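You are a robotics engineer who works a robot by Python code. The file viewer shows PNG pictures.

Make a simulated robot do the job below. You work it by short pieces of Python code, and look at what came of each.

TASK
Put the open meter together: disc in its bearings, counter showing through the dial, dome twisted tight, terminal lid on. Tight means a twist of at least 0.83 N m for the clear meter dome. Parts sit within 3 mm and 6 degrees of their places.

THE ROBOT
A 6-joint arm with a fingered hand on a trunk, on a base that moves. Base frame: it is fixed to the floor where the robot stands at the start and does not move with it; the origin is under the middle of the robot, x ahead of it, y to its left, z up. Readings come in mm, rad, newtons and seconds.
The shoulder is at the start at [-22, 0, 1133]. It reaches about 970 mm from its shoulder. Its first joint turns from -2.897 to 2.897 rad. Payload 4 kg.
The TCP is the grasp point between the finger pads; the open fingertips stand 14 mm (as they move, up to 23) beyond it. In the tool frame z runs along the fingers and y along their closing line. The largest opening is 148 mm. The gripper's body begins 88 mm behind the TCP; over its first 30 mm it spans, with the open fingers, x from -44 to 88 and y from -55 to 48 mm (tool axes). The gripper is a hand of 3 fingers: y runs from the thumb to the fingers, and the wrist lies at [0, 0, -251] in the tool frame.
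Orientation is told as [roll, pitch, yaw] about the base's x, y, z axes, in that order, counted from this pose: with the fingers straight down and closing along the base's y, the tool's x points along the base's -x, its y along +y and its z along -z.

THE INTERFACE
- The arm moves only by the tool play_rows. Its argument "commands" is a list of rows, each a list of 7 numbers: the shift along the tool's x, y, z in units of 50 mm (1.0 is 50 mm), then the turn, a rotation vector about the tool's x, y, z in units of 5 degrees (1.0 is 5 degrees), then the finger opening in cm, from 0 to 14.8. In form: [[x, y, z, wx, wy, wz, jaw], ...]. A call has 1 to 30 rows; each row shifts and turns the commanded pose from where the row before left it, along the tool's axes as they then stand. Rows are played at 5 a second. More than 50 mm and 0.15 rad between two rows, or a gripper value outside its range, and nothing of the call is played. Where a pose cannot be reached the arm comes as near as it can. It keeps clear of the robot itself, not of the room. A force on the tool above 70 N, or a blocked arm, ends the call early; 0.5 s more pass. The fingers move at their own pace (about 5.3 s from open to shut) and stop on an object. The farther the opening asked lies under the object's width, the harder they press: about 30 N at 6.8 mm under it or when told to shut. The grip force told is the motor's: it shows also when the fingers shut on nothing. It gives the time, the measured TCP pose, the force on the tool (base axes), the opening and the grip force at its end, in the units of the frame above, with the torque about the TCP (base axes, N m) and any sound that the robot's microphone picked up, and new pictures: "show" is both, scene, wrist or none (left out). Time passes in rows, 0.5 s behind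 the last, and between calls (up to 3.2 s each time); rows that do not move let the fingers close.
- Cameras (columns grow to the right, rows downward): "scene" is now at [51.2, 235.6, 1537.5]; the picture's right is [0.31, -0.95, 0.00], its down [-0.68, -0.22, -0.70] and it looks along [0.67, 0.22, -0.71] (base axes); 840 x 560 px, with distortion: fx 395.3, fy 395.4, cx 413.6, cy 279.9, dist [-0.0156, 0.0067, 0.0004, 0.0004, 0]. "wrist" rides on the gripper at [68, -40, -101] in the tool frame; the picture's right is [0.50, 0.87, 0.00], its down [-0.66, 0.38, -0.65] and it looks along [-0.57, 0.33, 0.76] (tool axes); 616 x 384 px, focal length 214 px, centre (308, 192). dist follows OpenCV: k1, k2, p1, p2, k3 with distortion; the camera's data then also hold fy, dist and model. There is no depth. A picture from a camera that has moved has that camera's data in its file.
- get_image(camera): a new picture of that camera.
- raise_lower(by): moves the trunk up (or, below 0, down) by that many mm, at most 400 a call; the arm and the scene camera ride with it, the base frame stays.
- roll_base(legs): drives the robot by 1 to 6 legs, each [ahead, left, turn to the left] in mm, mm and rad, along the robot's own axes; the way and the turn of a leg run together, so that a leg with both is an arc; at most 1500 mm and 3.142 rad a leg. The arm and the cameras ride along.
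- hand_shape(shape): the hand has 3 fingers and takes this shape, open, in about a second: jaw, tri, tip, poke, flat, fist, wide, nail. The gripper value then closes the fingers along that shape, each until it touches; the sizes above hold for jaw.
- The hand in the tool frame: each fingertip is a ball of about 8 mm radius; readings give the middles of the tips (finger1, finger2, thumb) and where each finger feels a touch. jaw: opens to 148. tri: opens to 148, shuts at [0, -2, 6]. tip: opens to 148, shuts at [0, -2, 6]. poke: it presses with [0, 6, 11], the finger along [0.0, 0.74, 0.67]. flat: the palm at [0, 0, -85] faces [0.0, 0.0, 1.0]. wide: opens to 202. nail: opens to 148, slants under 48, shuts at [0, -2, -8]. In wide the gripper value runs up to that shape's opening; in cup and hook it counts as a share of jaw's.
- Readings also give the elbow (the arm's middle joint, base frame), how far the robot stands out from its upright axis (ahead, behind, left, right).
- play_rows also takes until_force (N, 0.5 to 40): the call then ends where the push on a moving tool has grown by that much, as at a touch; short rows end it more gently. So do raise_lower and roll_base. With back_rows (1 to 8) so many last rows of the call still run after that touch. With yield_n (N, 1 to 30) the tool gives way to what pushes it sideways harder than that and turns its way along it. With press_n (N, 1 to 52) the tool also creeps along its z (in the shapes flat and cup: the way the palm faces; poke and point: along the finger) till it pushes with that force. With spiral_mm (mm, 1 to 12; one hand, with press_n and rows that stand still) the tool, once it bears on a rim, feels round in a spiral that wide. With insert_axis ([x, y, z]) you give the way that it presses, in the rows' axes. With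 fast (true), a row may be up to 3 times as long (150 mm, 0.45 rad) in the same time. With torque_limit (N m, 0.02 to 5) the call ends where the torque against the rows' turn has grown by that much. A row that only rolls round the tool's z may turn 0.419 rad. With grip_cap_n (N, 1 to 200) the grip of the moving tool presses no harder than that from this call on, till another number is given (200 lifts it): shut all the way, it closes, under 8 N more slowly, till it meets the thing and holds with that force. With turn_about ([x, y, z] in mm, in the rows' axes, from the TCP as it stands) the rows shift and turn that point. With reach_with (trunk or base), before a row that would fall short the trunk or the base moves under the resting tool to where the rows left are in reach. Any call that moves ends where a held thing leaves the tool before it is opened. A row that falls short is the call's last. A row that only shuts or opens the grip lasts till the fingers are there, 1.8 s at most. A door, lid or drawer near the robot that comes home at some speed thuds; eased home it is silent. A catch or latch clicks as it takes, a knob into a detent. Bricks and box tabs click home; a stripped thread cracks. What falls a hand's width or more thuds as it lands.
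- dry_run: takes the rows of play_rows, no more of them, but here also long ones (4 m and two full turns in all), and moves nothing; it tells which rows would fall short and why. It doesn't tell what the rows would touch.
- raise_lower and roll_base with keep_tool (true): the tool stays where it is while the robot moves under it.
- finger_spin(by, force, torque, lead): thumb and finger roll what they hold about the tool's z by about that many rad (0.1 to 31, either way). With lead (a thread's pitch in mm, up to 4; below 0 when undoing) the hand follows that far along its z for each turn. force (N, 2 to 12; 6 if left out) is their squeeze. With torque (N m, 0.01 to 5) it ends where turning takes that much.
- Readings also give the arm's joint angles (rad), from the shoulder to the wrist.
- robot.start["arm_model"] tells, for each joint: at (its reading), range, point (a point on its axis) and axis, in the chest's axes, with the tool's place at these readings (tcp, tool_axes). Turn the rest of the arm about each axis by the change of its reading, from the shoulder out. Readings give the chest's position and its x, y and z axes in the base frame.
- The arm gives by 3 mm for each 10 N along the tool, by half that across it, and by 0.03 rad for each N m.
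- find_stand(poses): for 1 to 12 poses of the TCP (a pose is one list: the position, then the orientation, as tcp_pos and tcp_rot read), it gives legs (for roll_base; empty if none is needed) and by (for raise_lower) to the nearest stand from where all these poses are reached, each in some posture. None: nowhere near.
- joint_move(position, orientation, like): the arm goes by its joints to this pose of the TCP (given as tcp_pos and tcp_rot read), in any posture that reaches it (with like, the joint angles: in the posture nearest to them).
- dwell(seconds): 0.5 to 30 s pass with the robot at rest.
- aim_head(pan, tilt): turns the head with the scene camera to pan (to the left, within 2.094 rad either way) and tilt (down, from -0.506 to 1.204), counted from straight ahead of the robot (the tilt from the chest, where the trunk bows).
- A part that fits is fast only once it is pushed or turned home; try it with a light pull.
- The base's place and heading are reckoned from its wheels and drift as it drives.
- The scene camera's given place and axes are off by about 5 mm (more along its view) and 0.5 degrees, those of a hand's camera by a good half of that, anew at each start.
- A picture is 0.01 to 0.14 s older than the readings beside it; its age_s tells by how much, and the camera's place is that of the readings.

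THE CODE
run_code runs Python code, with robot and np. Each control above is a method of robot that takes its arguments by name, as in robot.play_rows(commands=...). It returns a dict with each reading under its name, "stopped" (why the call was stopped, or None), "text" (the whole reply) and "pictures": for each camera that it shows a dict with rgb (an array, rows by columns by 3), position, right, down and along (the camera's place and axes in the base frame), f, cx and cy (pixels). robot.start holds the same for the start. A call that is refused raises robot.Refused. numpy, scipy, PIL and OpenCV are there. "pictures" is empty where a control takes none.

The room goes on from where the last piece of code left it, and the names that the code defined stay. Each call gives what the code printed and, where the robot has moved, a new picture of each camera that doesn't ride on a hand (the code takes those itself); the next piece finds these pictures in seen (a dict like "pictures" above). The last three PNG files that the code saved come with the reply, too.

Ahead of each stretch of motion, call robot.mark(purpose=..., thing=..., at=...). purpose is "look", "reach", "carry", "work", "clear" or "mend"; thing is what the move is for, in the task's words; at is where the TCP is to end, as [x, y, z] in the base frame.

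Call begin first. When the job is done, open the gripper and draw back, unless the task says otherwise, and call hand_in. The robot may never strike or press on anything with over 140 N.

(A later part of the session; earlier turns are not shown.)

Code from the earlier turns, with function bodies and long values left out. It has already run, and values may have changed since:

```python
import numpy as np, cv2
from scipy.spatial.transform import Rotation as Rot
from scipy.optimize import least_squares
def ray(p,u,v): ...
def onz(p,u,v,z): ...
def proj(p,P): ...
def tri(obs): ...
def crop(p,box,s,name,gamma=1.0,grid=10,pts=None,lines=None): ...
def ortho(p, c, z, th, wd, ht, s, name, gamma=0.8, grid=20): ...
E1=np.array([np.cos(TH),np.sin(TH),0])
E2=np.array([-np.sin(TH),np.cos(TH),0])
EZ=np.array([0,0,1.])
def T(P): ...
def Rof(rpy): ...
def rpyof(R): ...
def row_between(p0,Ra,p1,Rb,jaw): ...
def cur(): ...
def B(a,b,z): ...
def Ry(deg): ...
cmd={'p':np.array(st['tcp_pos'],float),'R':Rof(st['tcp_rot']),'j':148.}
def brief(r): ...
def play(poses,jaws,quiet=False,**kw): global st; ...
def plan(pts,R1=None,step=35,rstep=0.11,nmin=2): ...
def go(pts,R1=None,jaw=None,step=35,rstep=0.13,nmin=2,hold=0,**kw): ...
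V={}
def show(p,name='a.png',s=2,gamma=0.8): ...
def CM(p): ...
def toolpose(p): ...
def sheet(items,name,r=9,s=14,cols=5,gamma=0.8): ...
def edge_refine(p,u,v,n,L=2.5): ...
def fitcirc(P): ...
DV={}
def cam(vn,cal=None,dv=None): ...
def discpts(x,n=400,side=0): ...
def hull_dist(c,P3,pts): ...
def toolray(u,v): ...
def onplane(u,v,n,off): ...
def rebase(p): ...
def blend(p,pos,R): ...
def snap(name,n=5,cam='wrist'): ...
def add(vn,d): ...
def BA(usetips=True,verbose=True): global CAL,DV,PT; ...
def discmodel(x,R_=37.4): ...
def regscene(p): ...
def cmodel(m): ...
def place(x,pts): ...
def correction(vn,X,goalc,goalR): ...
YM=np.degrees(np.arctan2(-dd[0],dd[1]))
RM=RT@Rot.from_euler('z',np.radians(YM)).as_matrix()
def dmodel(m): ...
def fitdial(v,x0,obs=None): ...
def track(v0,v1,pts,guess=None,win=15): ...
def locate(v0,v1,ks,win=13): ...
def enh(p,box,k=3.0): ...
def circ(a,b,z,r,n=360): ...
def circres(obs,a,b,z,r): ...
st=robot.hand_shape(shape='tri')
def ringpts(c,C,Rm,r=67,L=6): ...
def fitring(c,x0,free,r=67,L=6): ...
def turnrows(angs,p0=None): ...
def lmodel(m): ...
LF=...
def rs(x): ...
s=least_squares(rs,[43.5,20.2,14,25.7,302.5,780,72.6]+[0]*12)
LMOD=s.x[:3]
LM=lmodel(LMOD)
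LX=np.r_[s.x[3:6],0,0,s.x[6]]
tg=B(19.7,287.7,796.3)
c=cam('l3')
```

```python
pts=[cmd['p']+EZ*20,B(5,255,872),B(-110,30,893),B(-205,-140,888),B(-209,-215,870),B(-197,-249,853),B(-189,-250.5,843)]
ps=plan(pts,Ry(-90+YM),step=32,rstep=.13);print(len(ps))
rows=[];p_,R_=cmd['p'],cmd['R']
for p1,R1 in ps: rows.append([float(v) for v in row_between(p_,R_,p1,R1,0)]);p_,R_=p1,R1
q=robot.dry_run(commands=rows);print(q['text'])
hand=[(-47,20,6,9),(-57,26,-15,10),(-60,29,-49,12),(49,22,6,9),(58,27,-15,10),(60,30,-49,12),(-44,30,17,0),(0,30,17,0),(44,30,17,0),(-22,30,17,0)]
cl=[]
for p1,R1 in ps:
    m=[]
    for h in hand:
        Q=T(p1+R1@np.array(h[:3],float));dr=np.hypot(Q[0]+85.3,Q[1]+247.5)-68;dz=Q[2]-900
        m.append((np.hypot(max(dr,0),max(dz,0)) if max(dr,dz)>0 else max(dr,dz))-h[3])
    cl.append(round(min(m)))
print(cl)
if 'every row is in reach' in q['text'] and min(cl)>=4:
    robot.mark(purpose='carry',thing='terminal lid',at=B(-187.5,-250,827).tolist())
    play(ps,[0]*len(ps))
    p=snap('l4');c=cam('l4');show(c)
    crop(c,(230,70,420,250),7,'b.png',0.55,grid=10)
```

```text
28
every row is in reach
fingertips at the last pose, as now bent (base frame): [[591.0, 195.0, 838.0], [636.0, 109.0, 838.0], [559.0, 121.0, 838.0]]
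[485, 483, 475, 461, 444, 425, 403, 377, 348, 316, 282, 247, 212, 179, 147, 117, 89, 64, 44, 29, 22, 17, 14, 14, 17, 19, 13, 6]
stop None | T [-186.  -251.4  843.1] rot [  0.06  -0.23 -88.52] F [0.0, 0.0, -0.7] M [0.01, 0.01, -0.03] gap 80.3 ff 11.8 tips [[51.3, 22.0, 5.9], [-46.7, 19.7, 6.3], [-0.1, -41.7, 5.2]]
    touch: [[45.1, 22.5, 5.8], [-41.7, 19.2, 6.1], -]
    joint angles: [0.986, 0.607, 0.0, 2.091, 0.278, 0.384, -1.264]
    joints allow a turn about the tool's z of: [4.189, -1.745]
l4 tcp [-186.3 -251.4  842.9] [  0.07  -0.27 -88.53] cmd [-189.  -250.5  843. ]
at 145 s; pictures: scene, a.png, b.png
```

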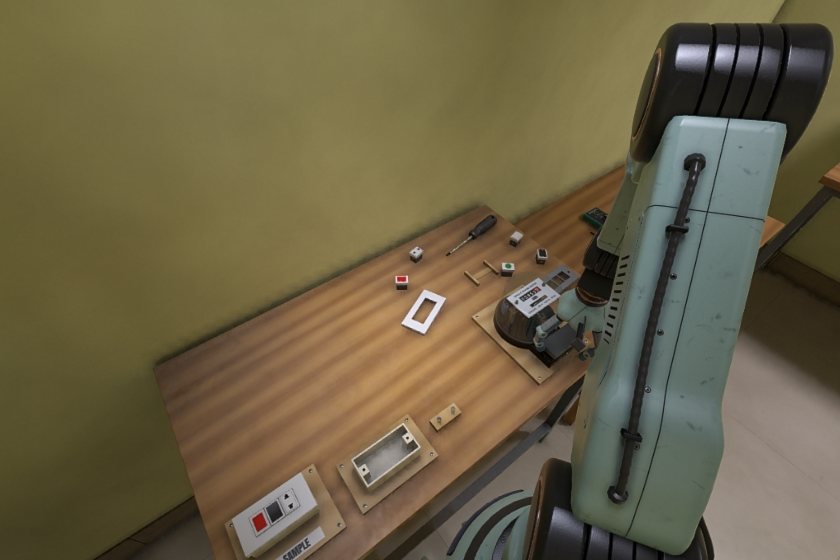

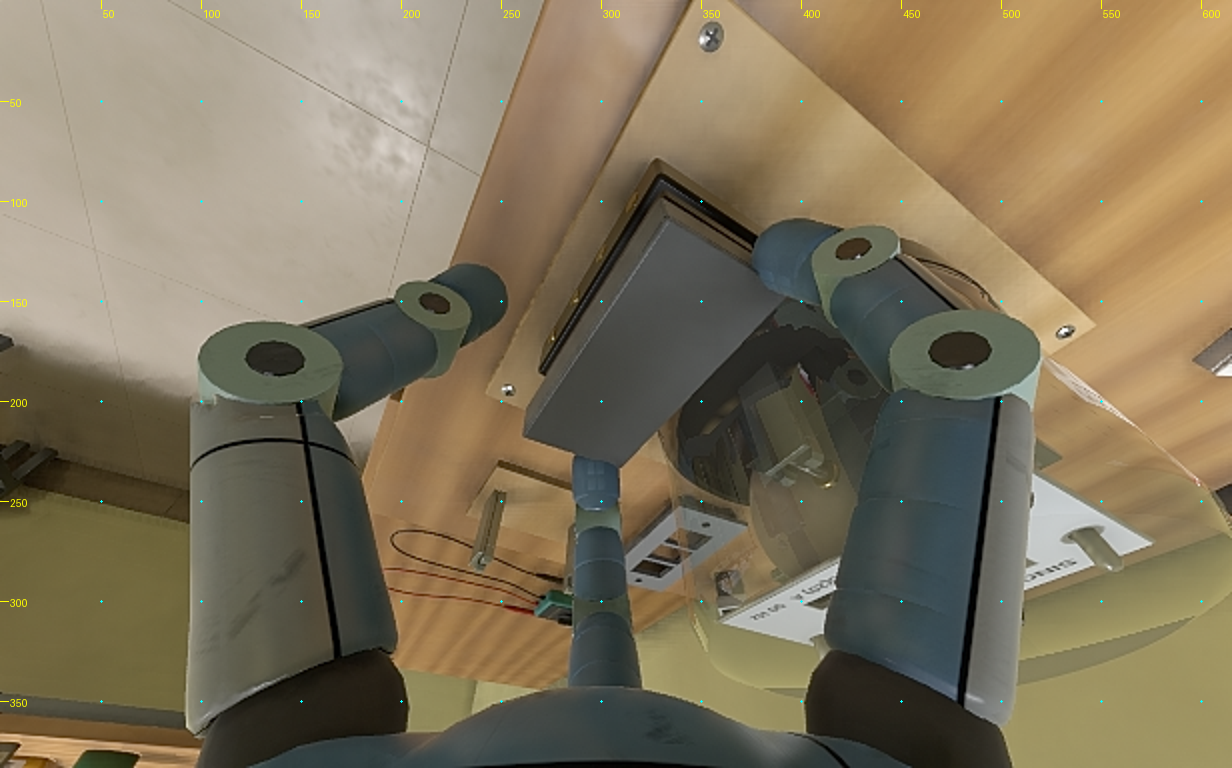

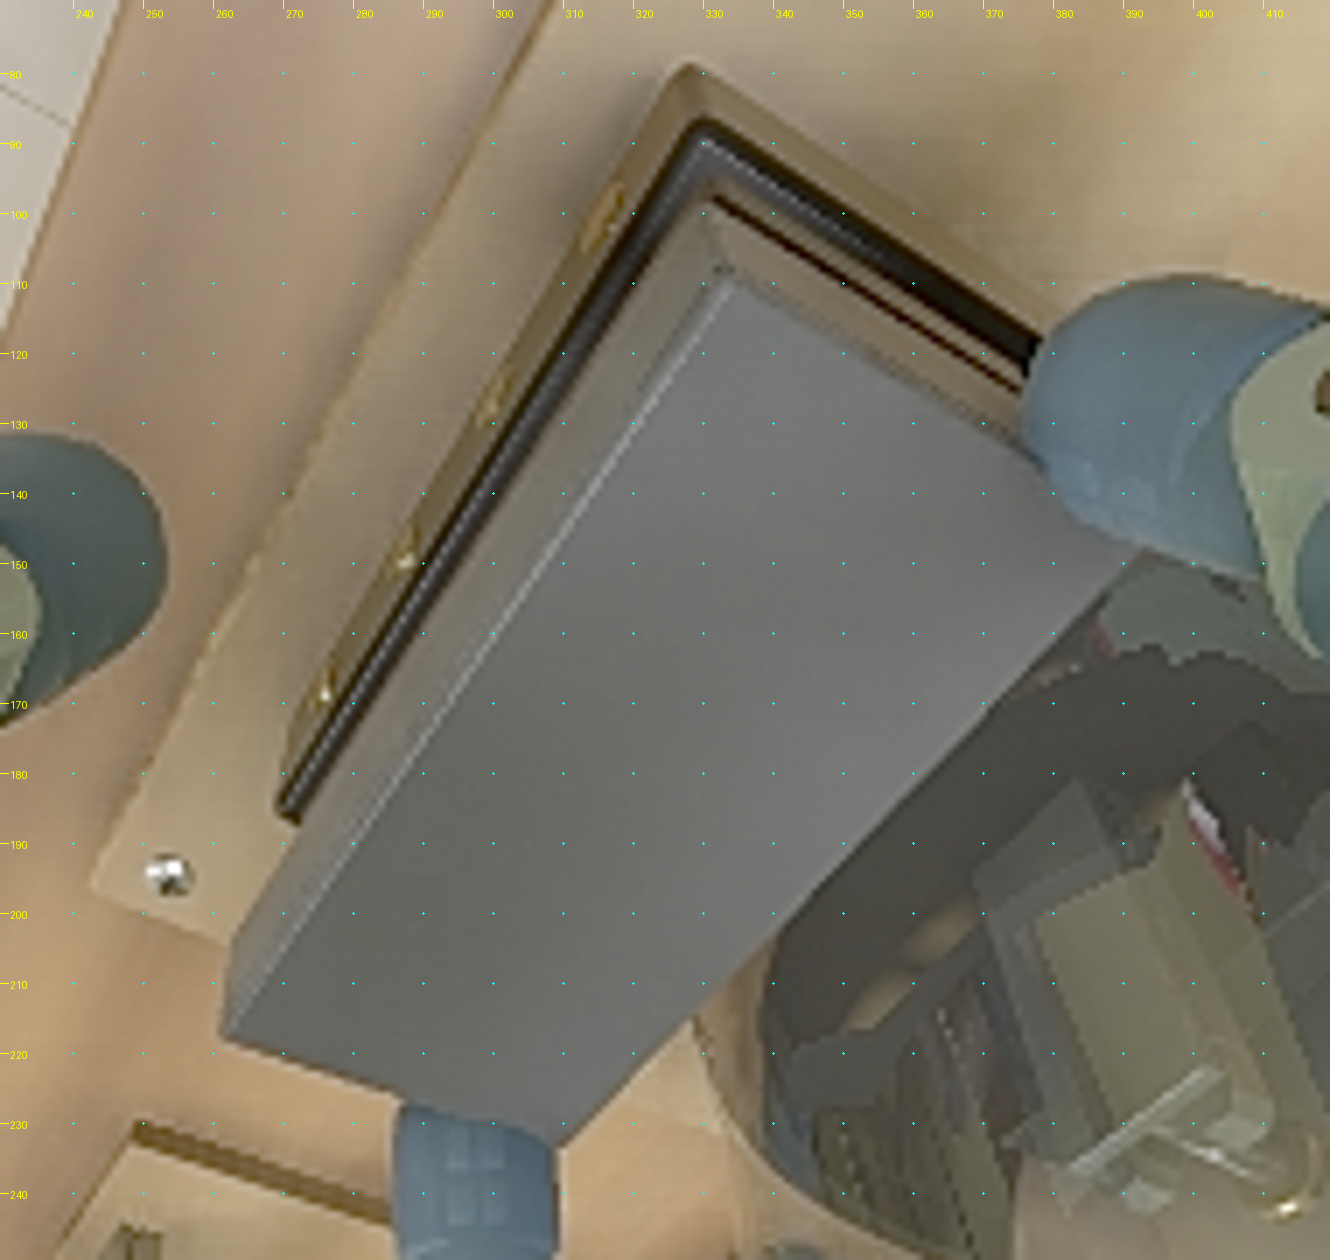

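```python
ks=['b_nr','b_fl','bc_fl','np_l','np_r','s_nl','ghole','gc','pinL']
G={k:tuple(proj(c,PT[k])[0].round(1)) for k in ks}
sheet([(k,c,*G[k]) for k in ks]+[('b_nl',c,355,18),('b_nl',V['g5'],467,48.5),('b_nl',V['W0'],378.1,196.2)],'a.png',r=9,s=14,cols=4,gamma=0.65)
crop(cam('r6'),(230,0,385,95),9,'b.png',0.55,grid=10)
crop(cam('c4'),(165,0,275,115),9,'c.png',0.55,grid=10)
```

```text
at 145 s; pictures: a.png, b.png, c.png
```

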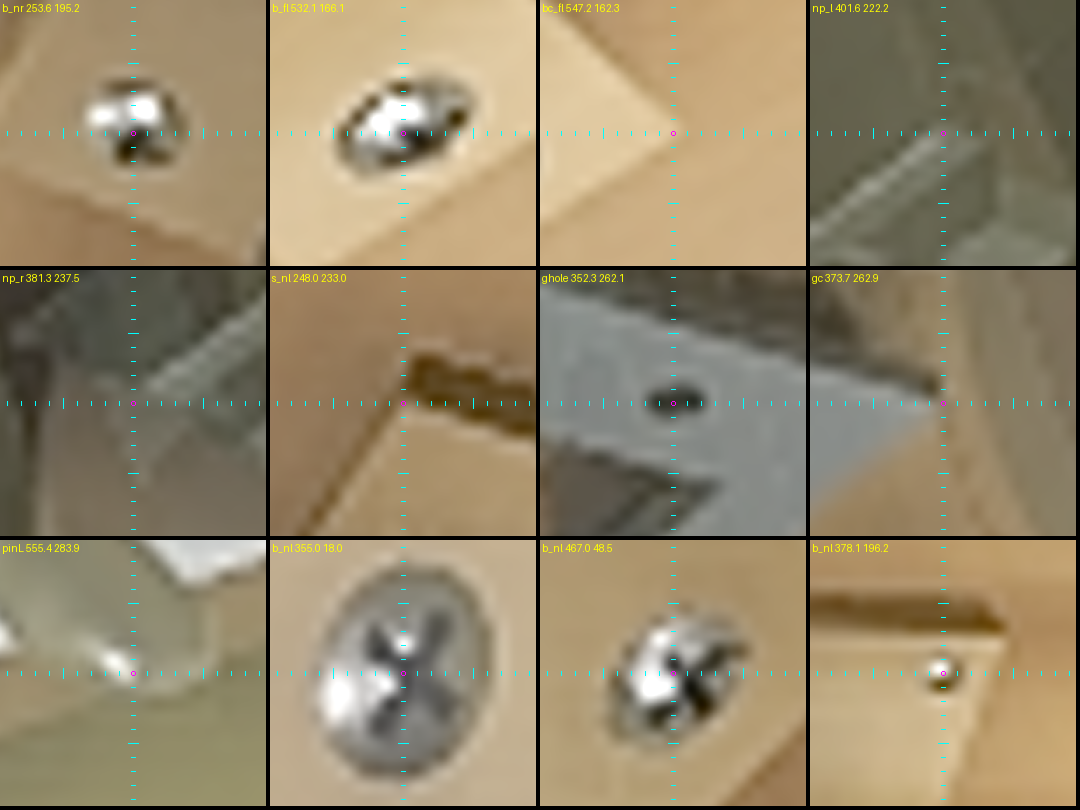

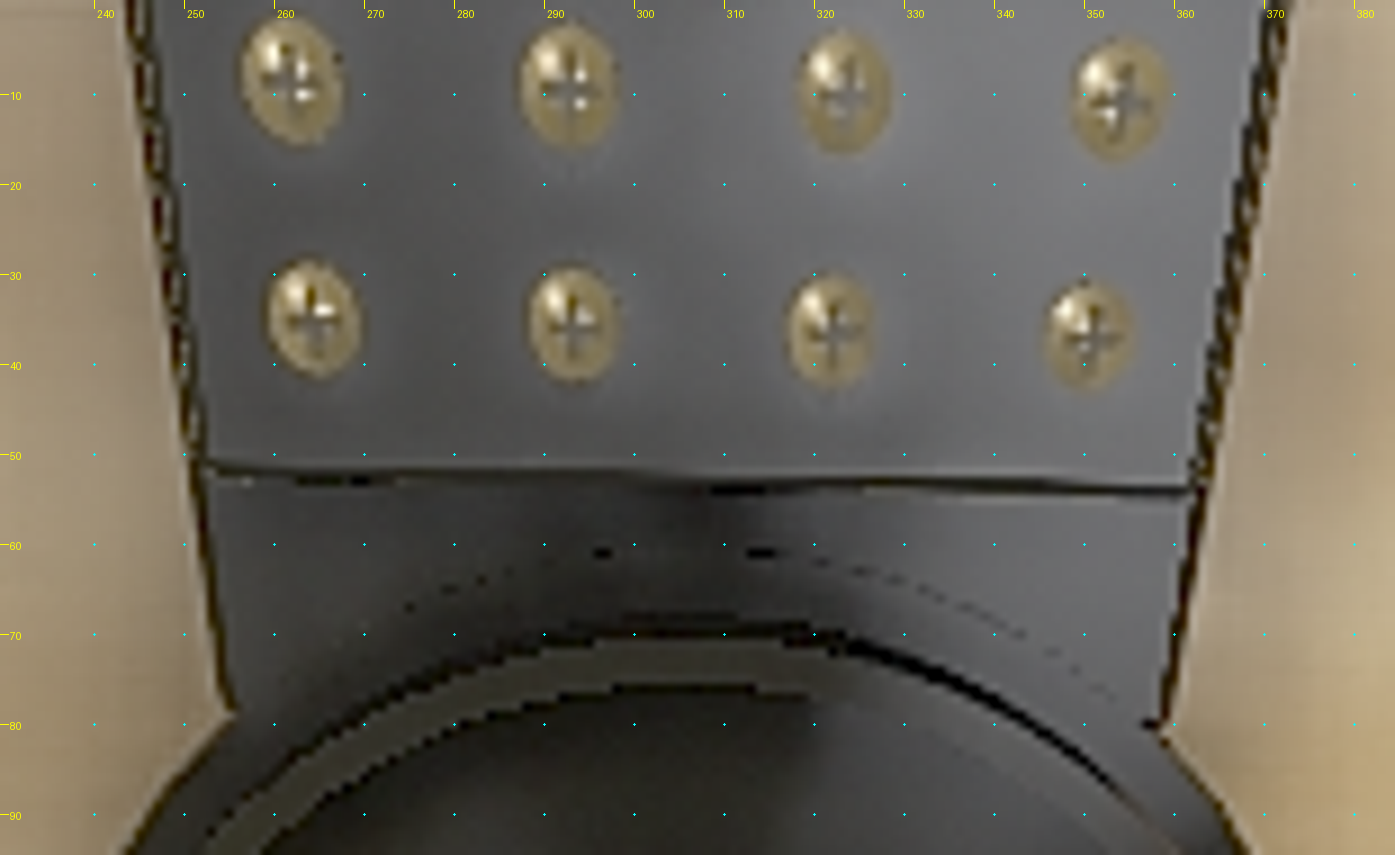

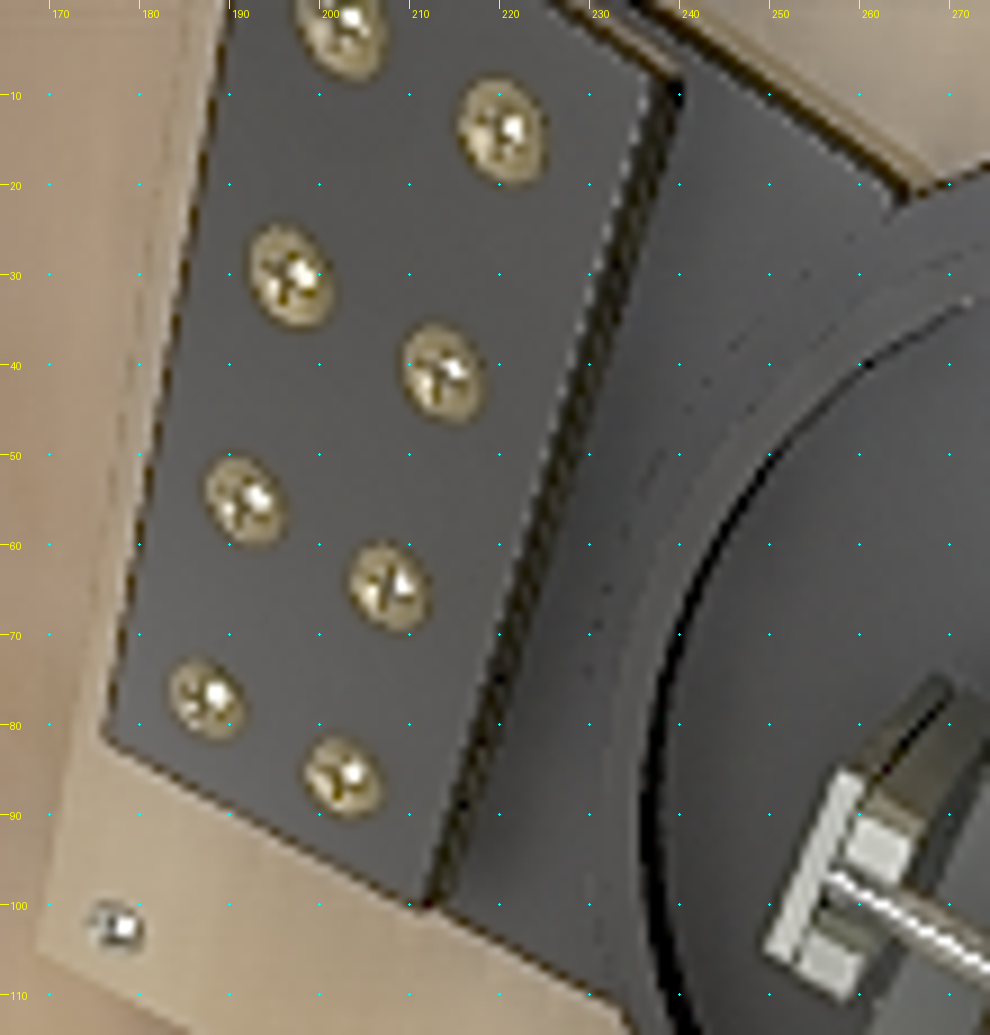

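```python
D_={'b_nr':(0,-.7),'b_fl':(.1,-.5),'bc_fl':(.5,-.2),'np_l':(.2,-.5),'np_r':(.5,-1.0),'s_nl':(0,-.2),'ghole':(.1,-.2),'gc':(.2,0),'pinL':(1.6,-1.2)}
add('l4',{k:(G[k][0]+d[0],G[k][1]+d[1]) for k,d in D_.items()});add('l4',{'b_nl':(355,17.9)});add('g5',{'b_nl':(467.2,48.8)});add('W0',{'b_nl':(378,196.3)})
BA(verbose=False);c=cam('l4');print(DV['l4'].round(2))
TB=np.mean([PT[k] for k in ('t1','t4','t5','t8')],0);print(T(TB))
loc=lambda v,u,w_,z:(RM.T@(onz(cam(v),u,w_,z)-TB)).round(1).tolist()[:2]
for z in (816,817.5,819):
    print(z,'far',loc('r6',306,52.4,z),loc('c4',224.3,50,z),loc('e2',236.3,77,z),'near',loc('c4',183.2,40,z),loc('e2',187.8,60,z),loc('g5',436,14,z),'sides',loc('r6',250,30,z),loc('r6',365,30,z))
print('lower block bottom',loc('l4',328,78.2,790),loc('l4',270.3,173.5,790),'top',loc('l4',329.8,86,808.5),loc('l4',268.7,184.7,808.5))
LF['l2']={'bnl':(342.4,109),'nl':(345.7,118.3),'nr':(273.3,221.5),'bnr':(275,208),'fr':(320.5,238.4),'fl':(404.6,154.5)}
s=least_squares(rs,[43.5,20.2,14,25.7,302.5,780,72.6]+[0]*15);print(s.x.round(2));LMOD=s.x[:3];LM=lmodel(LMOD);LX=np.r_[s.x[3:6],0,0,s.x[6]]
zin=(V['l3']['tcp'][2]+s.x[-1]-LX[2]);print('z in tool',zin)
LH={'bnl':(330,98.3),'nl':(332.7,107.6),'nr':(260.7,217.6),'bnr':(262.5,204),'fr':(309.2,233.7)}
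def fitlid(v,x0):
    c=cam(v)
    def f(x):
        a,b_=proj(c,place(x,[LM['fl'],LM['fr']]));n=np.array([(b_-a)[1],-(b_-a)[0]]);n/=np.linalg.norm(n)
        return np.r_[(proj(c,place(x,[LM[k] for k in LH]))-list(LH.values())).ravel(),(np.array([388,153.3])-a)@n,0.5*(c['tcp'][2]-x[2]-zin),0.4*x[3],0.4*x[4]]
    s=least_squares(f,x0);print('lid',s.x.round(2),s.fun.round(1));return s.x
LXX=fitlid('l4',[-177,-249,826,0,0,1.3])
```

```text
cal [ 2.35 -0.17  1.48 -3.89  3.84 -1.6   8.27] sd [0.34 0.31 0.93 1.03 1.14 0.93 0.31] cost 133.7 486
  big ('j_nr', 'c4') [-0.01 -0.73]
  big ('gc', 'c8') [0.01 0.75]
  big ('k_fr', 'e5') [-0.91  0.13]
[ 0.32 -0.47  0.11  1.    0.74  0.57]
[-178.2 -248.9  819.2]
816 far [17.3, -1.1] [15.7, 7.4] [16.0, 8.2] near [-16.8, -3.6] [-16.5, 1.6] [-16.1, 25.8] sides [4.7, -40.3] [3.4, 40.0]
817.5 far [17.1, -1.1] [16.1, 7.8] [16.3, 8.7] near [-16.2, -3.1] [-15.9, 2.2] [-15.8, 25.2] sides [4.5, -40.0] [3.3, 39.7]
819 far [16.8, -1.1] [16.6, 8.2] [16.6, 9.2] near [-15.5, -2.6] [-15.3, 2.8] [-15.4, 24.6] sides [4.4, -39.7] [3.1, 39.4]
lower block bottom [-18.4, 43.3] [-19.5, -45.6] top [-18.8, 43.3] [-19.5, -42.8]
[ 43.69  20.24  13.49  24.85 303.94 780.07  72.66   0.    -0.01  -0.01  -0.19   0.14  -0.12   0.46   0.43   0.09   0.43   0.19   0.    -0.82  -0.12   0.57]
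z in tool 17.518682334024902
lid [-177.8  -251.03  827.     -0.76    1.49    0.78] [-0.2  0.1  0.3  0.3 -0.5 -0.5  0.2 -0.5  0.6  0.6  0.5 -0.8 -0.3  0.6]
at 145 s; pictures: none, as the robot has not moved
```

```python
p0=cmd['p']+0.2*E1+2.0*E2;Rn=Rot.from_euler('z',np.radians(.35)).as_matrix()@cmd['R']
r=play([(p0-EZ*z,Rn) for z in (1,3,5,6.5,8,9.5,11,12.5,14,15.5,17,18)],[0]*12,until_force=4)
p=snap('l5');c=cam('l5')
locate('l4','l5',['b_nr','b_fl','b_nl','bc_fl','s_nl','ghole','np_r']);c=cam('l5');LXX=fitlid('l5',LXX)
crop(c,(230,70,420,250),7,'b.png',0.55,grid=10,pts=list(LH.values()))
```

```text
stop stopped in row 9: the force on the tool changed by as much as was asked; the commanded pose now lies on the row's line, as far along as the tool got | T [-186.9 -249.9  834.8] rot [  0.17  -0.11 -88.01] F [-0.1, 0.2, 1.6] M [0.03, -0.01, 0.01] gap 80.3 ff 11.9 tips [[51.3, 22.0, 5.9], [-46.7, 19.7, 6.3], [-0.1, -41.7, 5.2]]
    touch: [[44.5, 21.9, 5.6], [-41.4, 19.8, 6.1], -]
    joint angles: [0.986, 0.627, 0.0, 2.096, 0.3, 0.361, -1.295]
    joints allow a turn about the tool's z of: [4.189, -1.745]
    stopped in row 9: the force on the tool changed by as much as was asked; the commanded pose now lies on the row's line, as far along as the tool got
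l5 tcp [-186.8 -250.   834.6] [  0.15  -0.19 -88.05] cmd [-186.9 -249.9  834.8]
l5 dv [-0.18 -0.   -0.63 -0.41 -0.21  0.61] res [0.1 0.2 0.2 0.3 0.  0.1 1.5] tcp [-186.9 -249.9  834. ]
lid [-178.53 -248.88  818.     -0.78    1.42    1.26] [-0.2  0.1  0.3  0.3 -0.5 -0.5  0.2 -0.5  0.6  0.6  0.5 -0.8 -0.3  0.6]
at 150 s; pictures: scene, b.png
```

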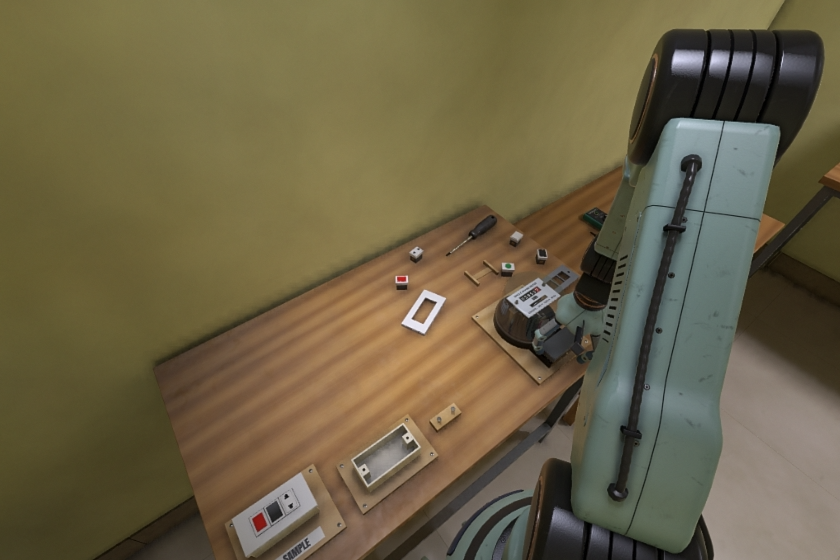

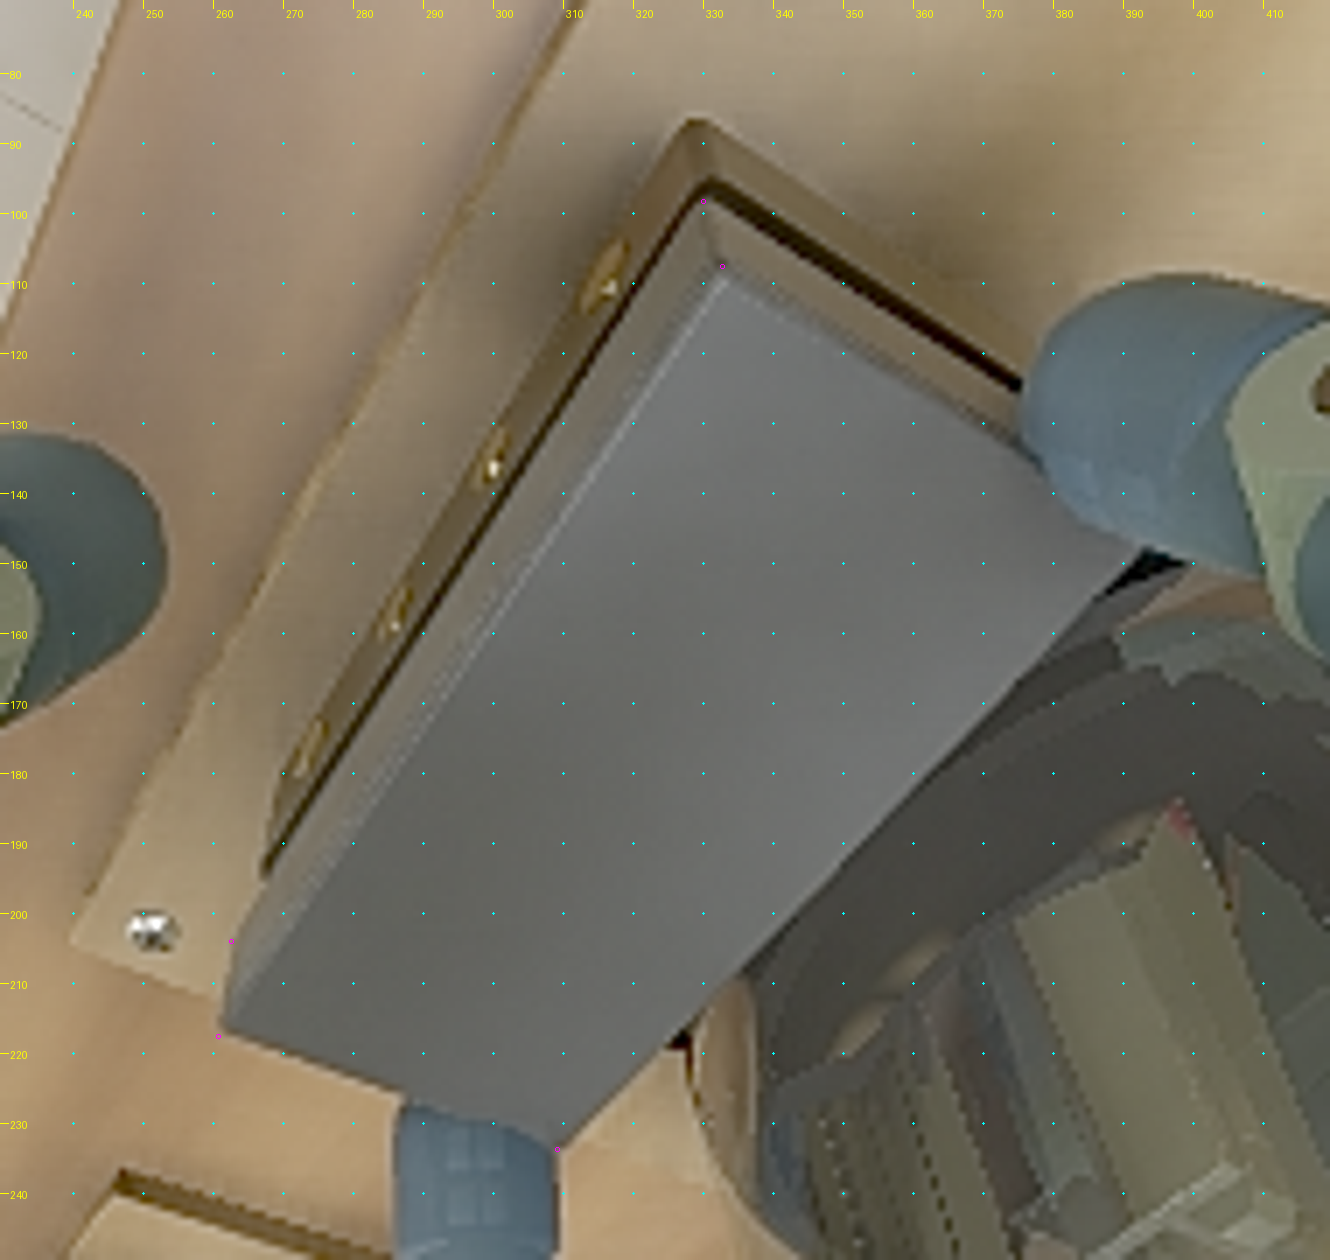

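```python
print(T(cmd['p']), cmd['j'])
print(st['text'])
snap('m0',3)
show(V['m0'],'m0.png')
snap('m0s',3,cam='scene')
crop(V['m0s'],(470,270,620,420),6,'m0s.png')
```

```text
[-186.9 -249.9  834.8] 0
time_s: 149.5
tcp_pos: [595.3, 142.8, 834.8]
tcp_rot: [0.003, -0.002, -1.07]
ft_force: [-0.1, 0.2, 1.6]
torque: [0.03, -0.01, 0.01]
finger_gap: 80.3
finger_force: 11.9
shape: tri
fingertips: [[51.3, 22.0, 5.9], [-46.7, 19.7, 6.3], [-0.1, -41.7, 5.2]]
touch: [[44.5, 21.9, 5.6], [-41.4, 19.8, 6.1], -]
joint angles: [0.986, 0.627, 0.0, 2.096, 0.3, 0.361, -1.295]
elbow: [476.7, 244.1, 1393.5]
joints allow a turn about the tool's z of: [4.189, -1.745]
trunk travel left (down, up): [-282.0, 35.0]
robot x, y, heading: [247.3, 364.9, 0.468]
stands out: [260.0, 273.0, 359.0, 429.0]
chest position: [201.0, 341.9, 1136.9]
chest axes: [[0.8851, 0.4484, -0.1244], [-0.4519, 0.8921, 0.0], [0.1109, 0.0562, 0.9922]]
head pan, tilt: [-0.621, 0.848]
stops so far: 1
stopped in row 9: the force on the tool changed by as much as was asked; the commanded pose now lies on the row's line, as far along as the tool got
m0 tcp [-186.8 -250.   834.6] [  0.15  -0.19 -88.05] cmd [-186.9 -249.9  834.8]
at 153 s; pictures: m0.png, m0s.png
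```

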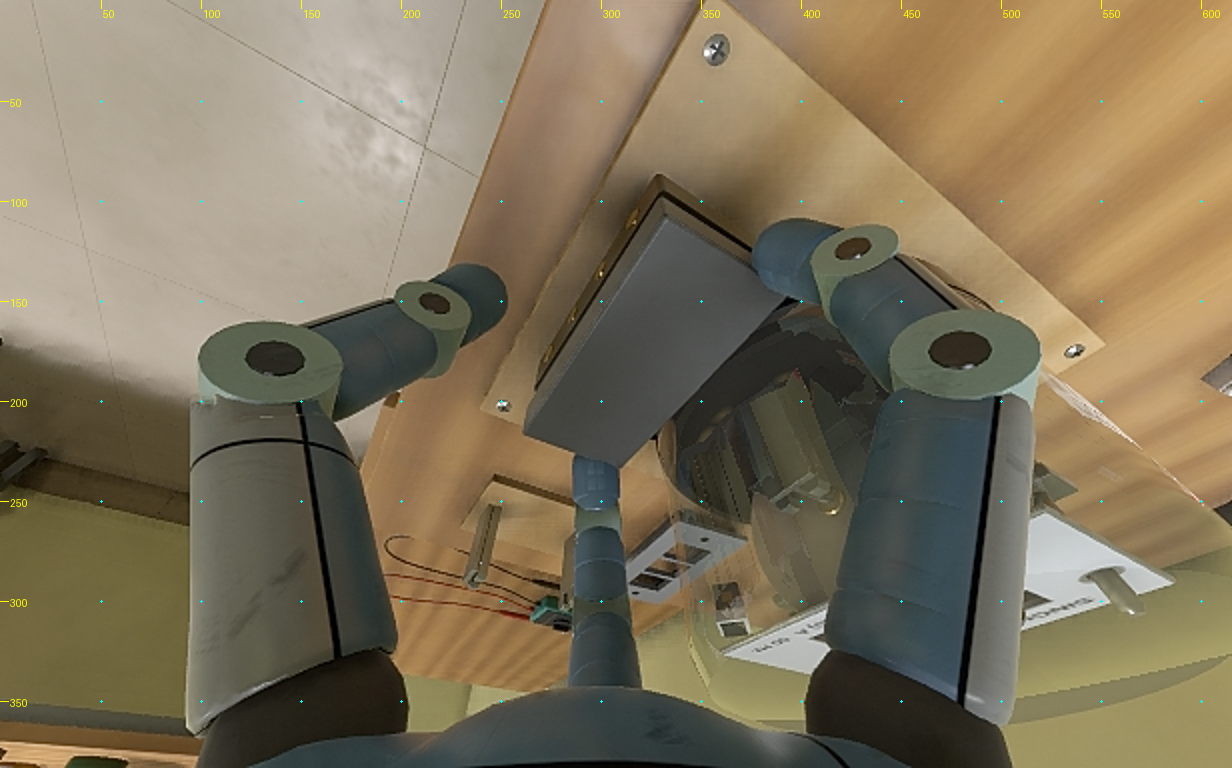

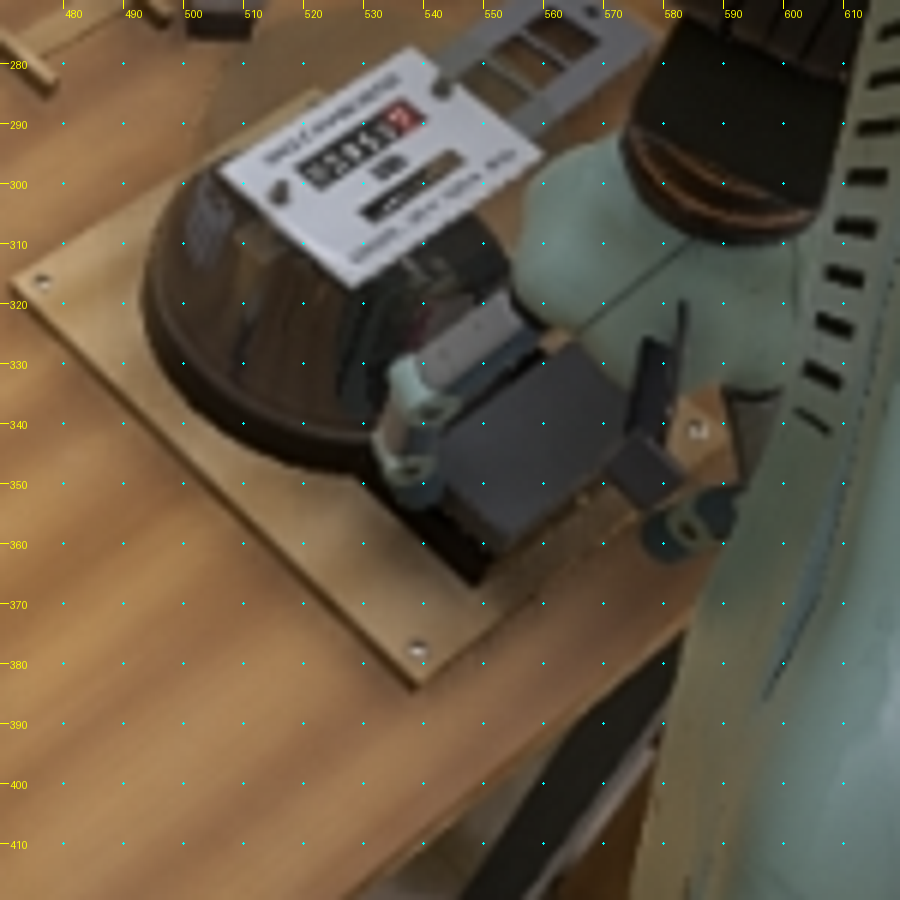

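```python
print(LH); print(LM); print(LXX); print({k:T(v) for k,v in PT.items()})
print(list(V.keys())[-12:])
crop(V['m0'],(250,75,410,245),7,'m0c.png',gamma=0.7,pts=list(LH.values()))
```

```text
{'bnl': (330, 98.3), 'nl': (332.7, 107.6), 'nr': (260.7, 217.6), 'bnr': (262.5, 204), 'fr': (309.2, 233.7)}
{'nl': (np.float64(-20.244461689220667), np.float64(43.69293640993384), np.float64(13.488879149470014)), 'fl': (np.float64(20.244461689220667), np.float64(43.69293640993384), np.float64(13.488879149470014)), 'fr': (np.float64(20.244461689220667), np.float64(-43.69293640993384), np.float64(13.488879149470014)), 'nr': (np.float64(-20.244461689220667), np.float64(-43.69293640993384), np.float64(13.488879149470014)), 'bnl': (np.float64(-20.244461689220667), np.float64(43.69293640993384), 0), 'bnr': (np.float64(-20.244461689220667), np.float64(-43.69293640993384), 0), 'bfl': (np.float64(20.244461689220667), np.float64(43.69293640993384), 0), 'bfr': (np.float64(20.244461689220667), np.float64(-43.69293640993384), 0)}
[-178.53087328 -248.88006074  818.00375747   -0.78060695    1.41743607    1.25545601]
{'cA': array([  74.1, -144.9,  791.6]), 'cB': array([ 126.6, -118. ,  791.7]), 'ciA': array([  76.3, -119.3,  791.8]), 'ciB': array([ 104.2, -105. ,  791.8]), 'red': array([172. , -81.7, 810.3]), 'HL': array([ 116. , -240.3,  791.5]), 'HR': array([ 117.1, -306.2,  792. ]), 'green': array([  55.1, -328.5,  810.6]), 'g1': array([  54.8, -347.5,  809.5]), 'g2': array([  73.7, -324. ,  809.5]), 'bc_fr': array([   1.2, -330.1,  790. ]), 'b_fr': array([  -8.2, -321.5,  791. ]), 'b_fl': array([ -10.9, -169.6,  791.1]), 'bc_fl': array([  -2.4, -160.9,  789.9]), 'ghole': array([ -44.4, -367.1,  792.3]), 'gc': array([ -18.3, -354.7,  791.9]), 'sdh': array([ 217.7, -424.9,  812.2]), 's_fl':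 array([-101.3, -388.1,  785.7]), 's_nl': array([-181.2, -389.7,  785.7]), 'shL': array([ -75.7, -205. ,  858.9]), 'shR': array([ -73.9, -289.5,  859. ]), 'pinL': array([ -75.7, -204.9,  894.8]), 'pinR': array([ -73.8, -289.3,  894.7]), 'k_nl': array([ -95.7, -223.7,  835.7]), 'k_nr': array([ -94.7, -271. ,  835.7]), 'k_fr': array([ -68.7, -271. ,  835.7]), 'k_fl': array([ -69.9, -223.2,  835.7]), 'j_nl': array([-112.9, -224.2,  835.6]), 'j_fl': array([-103.6, -224. ,  835.8]), 'j_nr': array([-112.2, -271.5,  835.8]), 'j_fr': array([-102.5, -271.2,  835.8]), 'np_l': array([-123.1, -238.7,  853.3]), 'np_r': array([-122.8, -256.8,  853.4]), 'fp_l': array([ -55.4, -237. ,  853.4]), 'fp_r': array([ -55. , -256.1,  853.3]), 'b_nr': array([-199.6, -325.2,  790.9]), 't4': array([-185.7, -219. ,  819.1]), 't8': array([-171.8, -218.8,  819.2]), 't1': array([-184.6, -279. ,  819.2]), 't5': array([-170.6, -278.7,  819.1]), 'sp_l': array([-174.8, -409.8,  827.7]), 'sp_r': array([-174.3, -427.7,  827.5]), 'C_hL': array([-70.2,   7.4, 784.3]), 'C_fl': array([-63.3,  -5.6, 803.8]), 'C_fr': array([-81.6, -65.9, 803.8]), 'C_nr': array([-102.2,  -59.4,  803.8]), 'C_nl': array([-83.2,   0. , 803.8]), 'D2fl': array([224.3, 406.4, 782.8]), 'D2fr': array([238.8, 308.4, 782.7]), 'D2hL': array([204.3, 395.4, 782.5]), 'D2hR': array([216.4, 312.5, 782.6]), 'D2wnl': array([200.1, 380.6, 782.6]), 'D2wfl': array([212.6, 382.5, 782.5]), 'D2wfr': array([221. , 327.4, 782.5]), 'D2wnr': array([208.2, 325.5, 782.6]), 'D2snl': array([179.4, 373.5, 782.5]), 'D2sfl': array([187.1, 374.6, 782.5]), 'D2sfr': array([194.3, 327.4, 782.6]), 'D2snr': array([186.3, 326.3, 782.7]), 'D1nl': array([172.2, 403.1, 781.9]), 'D1fl': array([235.4, 404.5, 781.9]), 'D1fr': array([237.1, 305.6, 781.9]), 'D1nr': array([174. ,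 304.1, 781.9]), 'D1hL': array([213.8, 396.4, 781.9]), 'D1hR': array([215.3, 312.5, 781.9]), 'b_nl': array([-202.6, -173.5,  791.1])}
['g7', 'g8', 'g9', 'h0', 's6', 'l1', 'l2', 'l3', 'l4', 'l5', 'm0', 'm0s']
at 153 s; pictures: m0c.png
```

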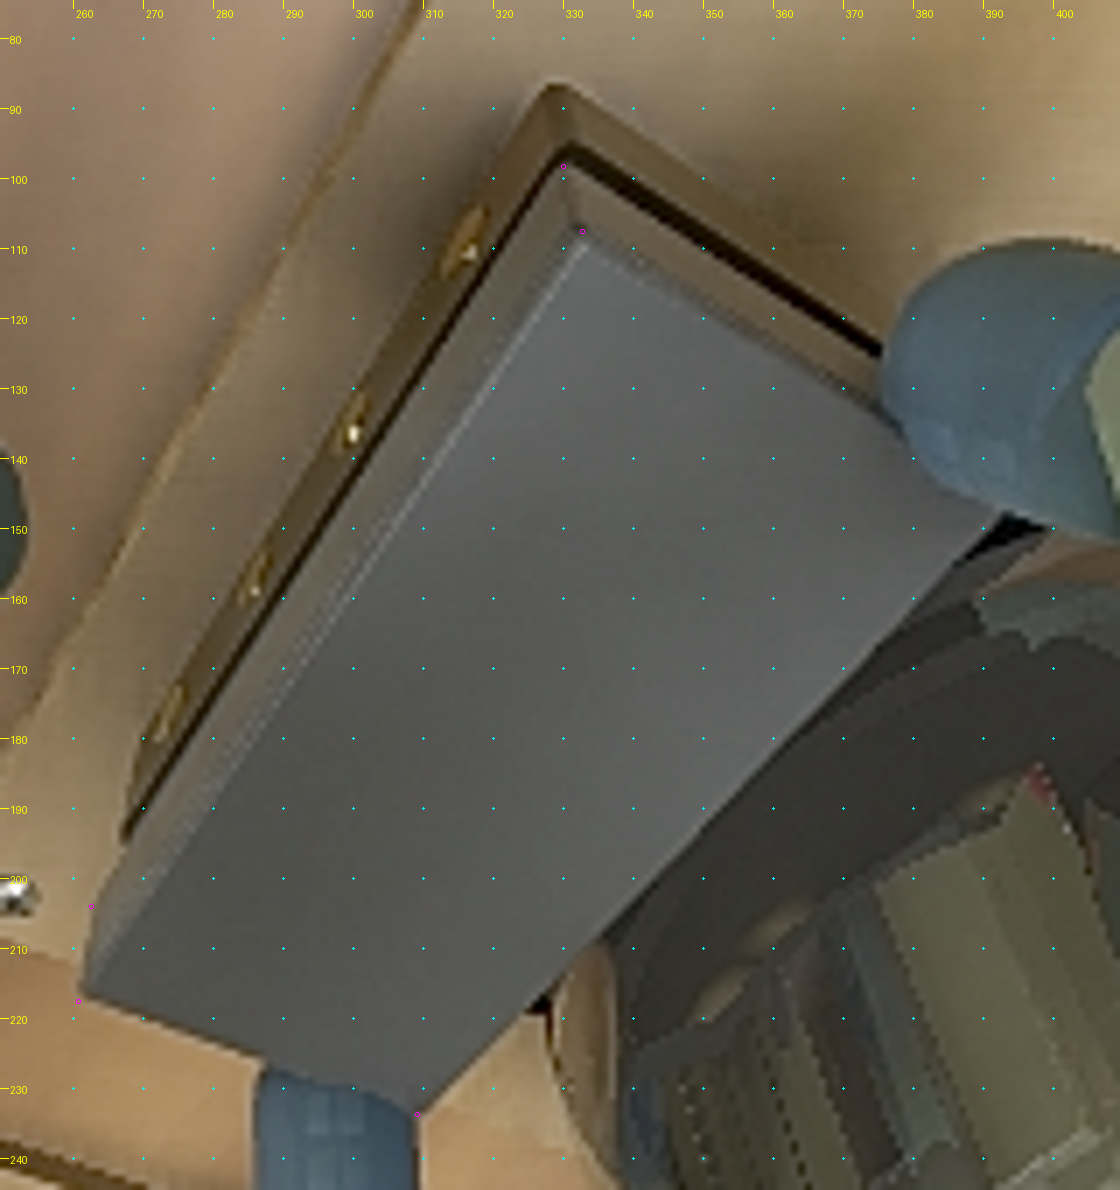

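```python
crop(V['l4'],(250,75,410,245),7,'l4c.png',gamma=0.7,pts=list(LH.values()))
crop(V['l3'],(250,60,410,245),7,'l3c.png',gamma=0.6,pts=list(LH.values()))
locate('l4','m0',['b_nr','b_fl','b_nl','bc_fl','s_nl','ghole'])
for v in ('l3','l4','l5','m0'): print(v,T(cam(v)['tcp']),V[v]['tips'])
print(zin)
LH0=dict(LH)
LH={'bnl':(330.4,99.0),'nl':(333.1,109.2),'nr':(261.0,215.8),'bnr':(263,202.7),'fr':(309.0,233.5)}
X=fitlid('m0',LXX)
c=cam('m0')
crop(V['m0'],(250,75,410,245),7,'m0c.png',gamma=0.7,pts=proj(c,place(X,list(LM.values()))))
```

```text
m0 dv [-0.19 -0.14 -0.55 -0.11  0.2   0.52] res [0.  0.1 0.1 0.1 0.1 0.1] tcp [-187.  -250.   834.1]
l3 [ 20.2 287.8 797. ] [[ 49.7  22.2   5.7]
 [-46.7  19.7   6.3]
 [ -0.1 -41.7   5.2]]
l4 [-186.2 -252.   843. ] [[ 51.3  22.    5.9]
 [-46.7  19.7   6.3]
 [ -0.1 -41.7   5.2]]
l5 [-186.9 -249.9  834. ] [[ 51.3  22.    5.9]
 [-46.7  19.7   6.3]
 [ -0.1 -41.7   5.2]]
m0 [-187.  -250.   834.1] [[ 51.3  22.    5.9]
 [-46.7  19.7   6.3]
 [ -0.1 -41.7   5.2]]
17.518682334024902
lid [-178.06 -249.55  816.96   -0.18    0.82    0.95] [-0.   0.4  0.  -0.2 -0.5  0.   0.2 -0.3  0.4  0.1  0.1 -0.2 -0.1  0.3]
at 153 s; pictures: l4c.png, l3c.png, m0c.png
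```

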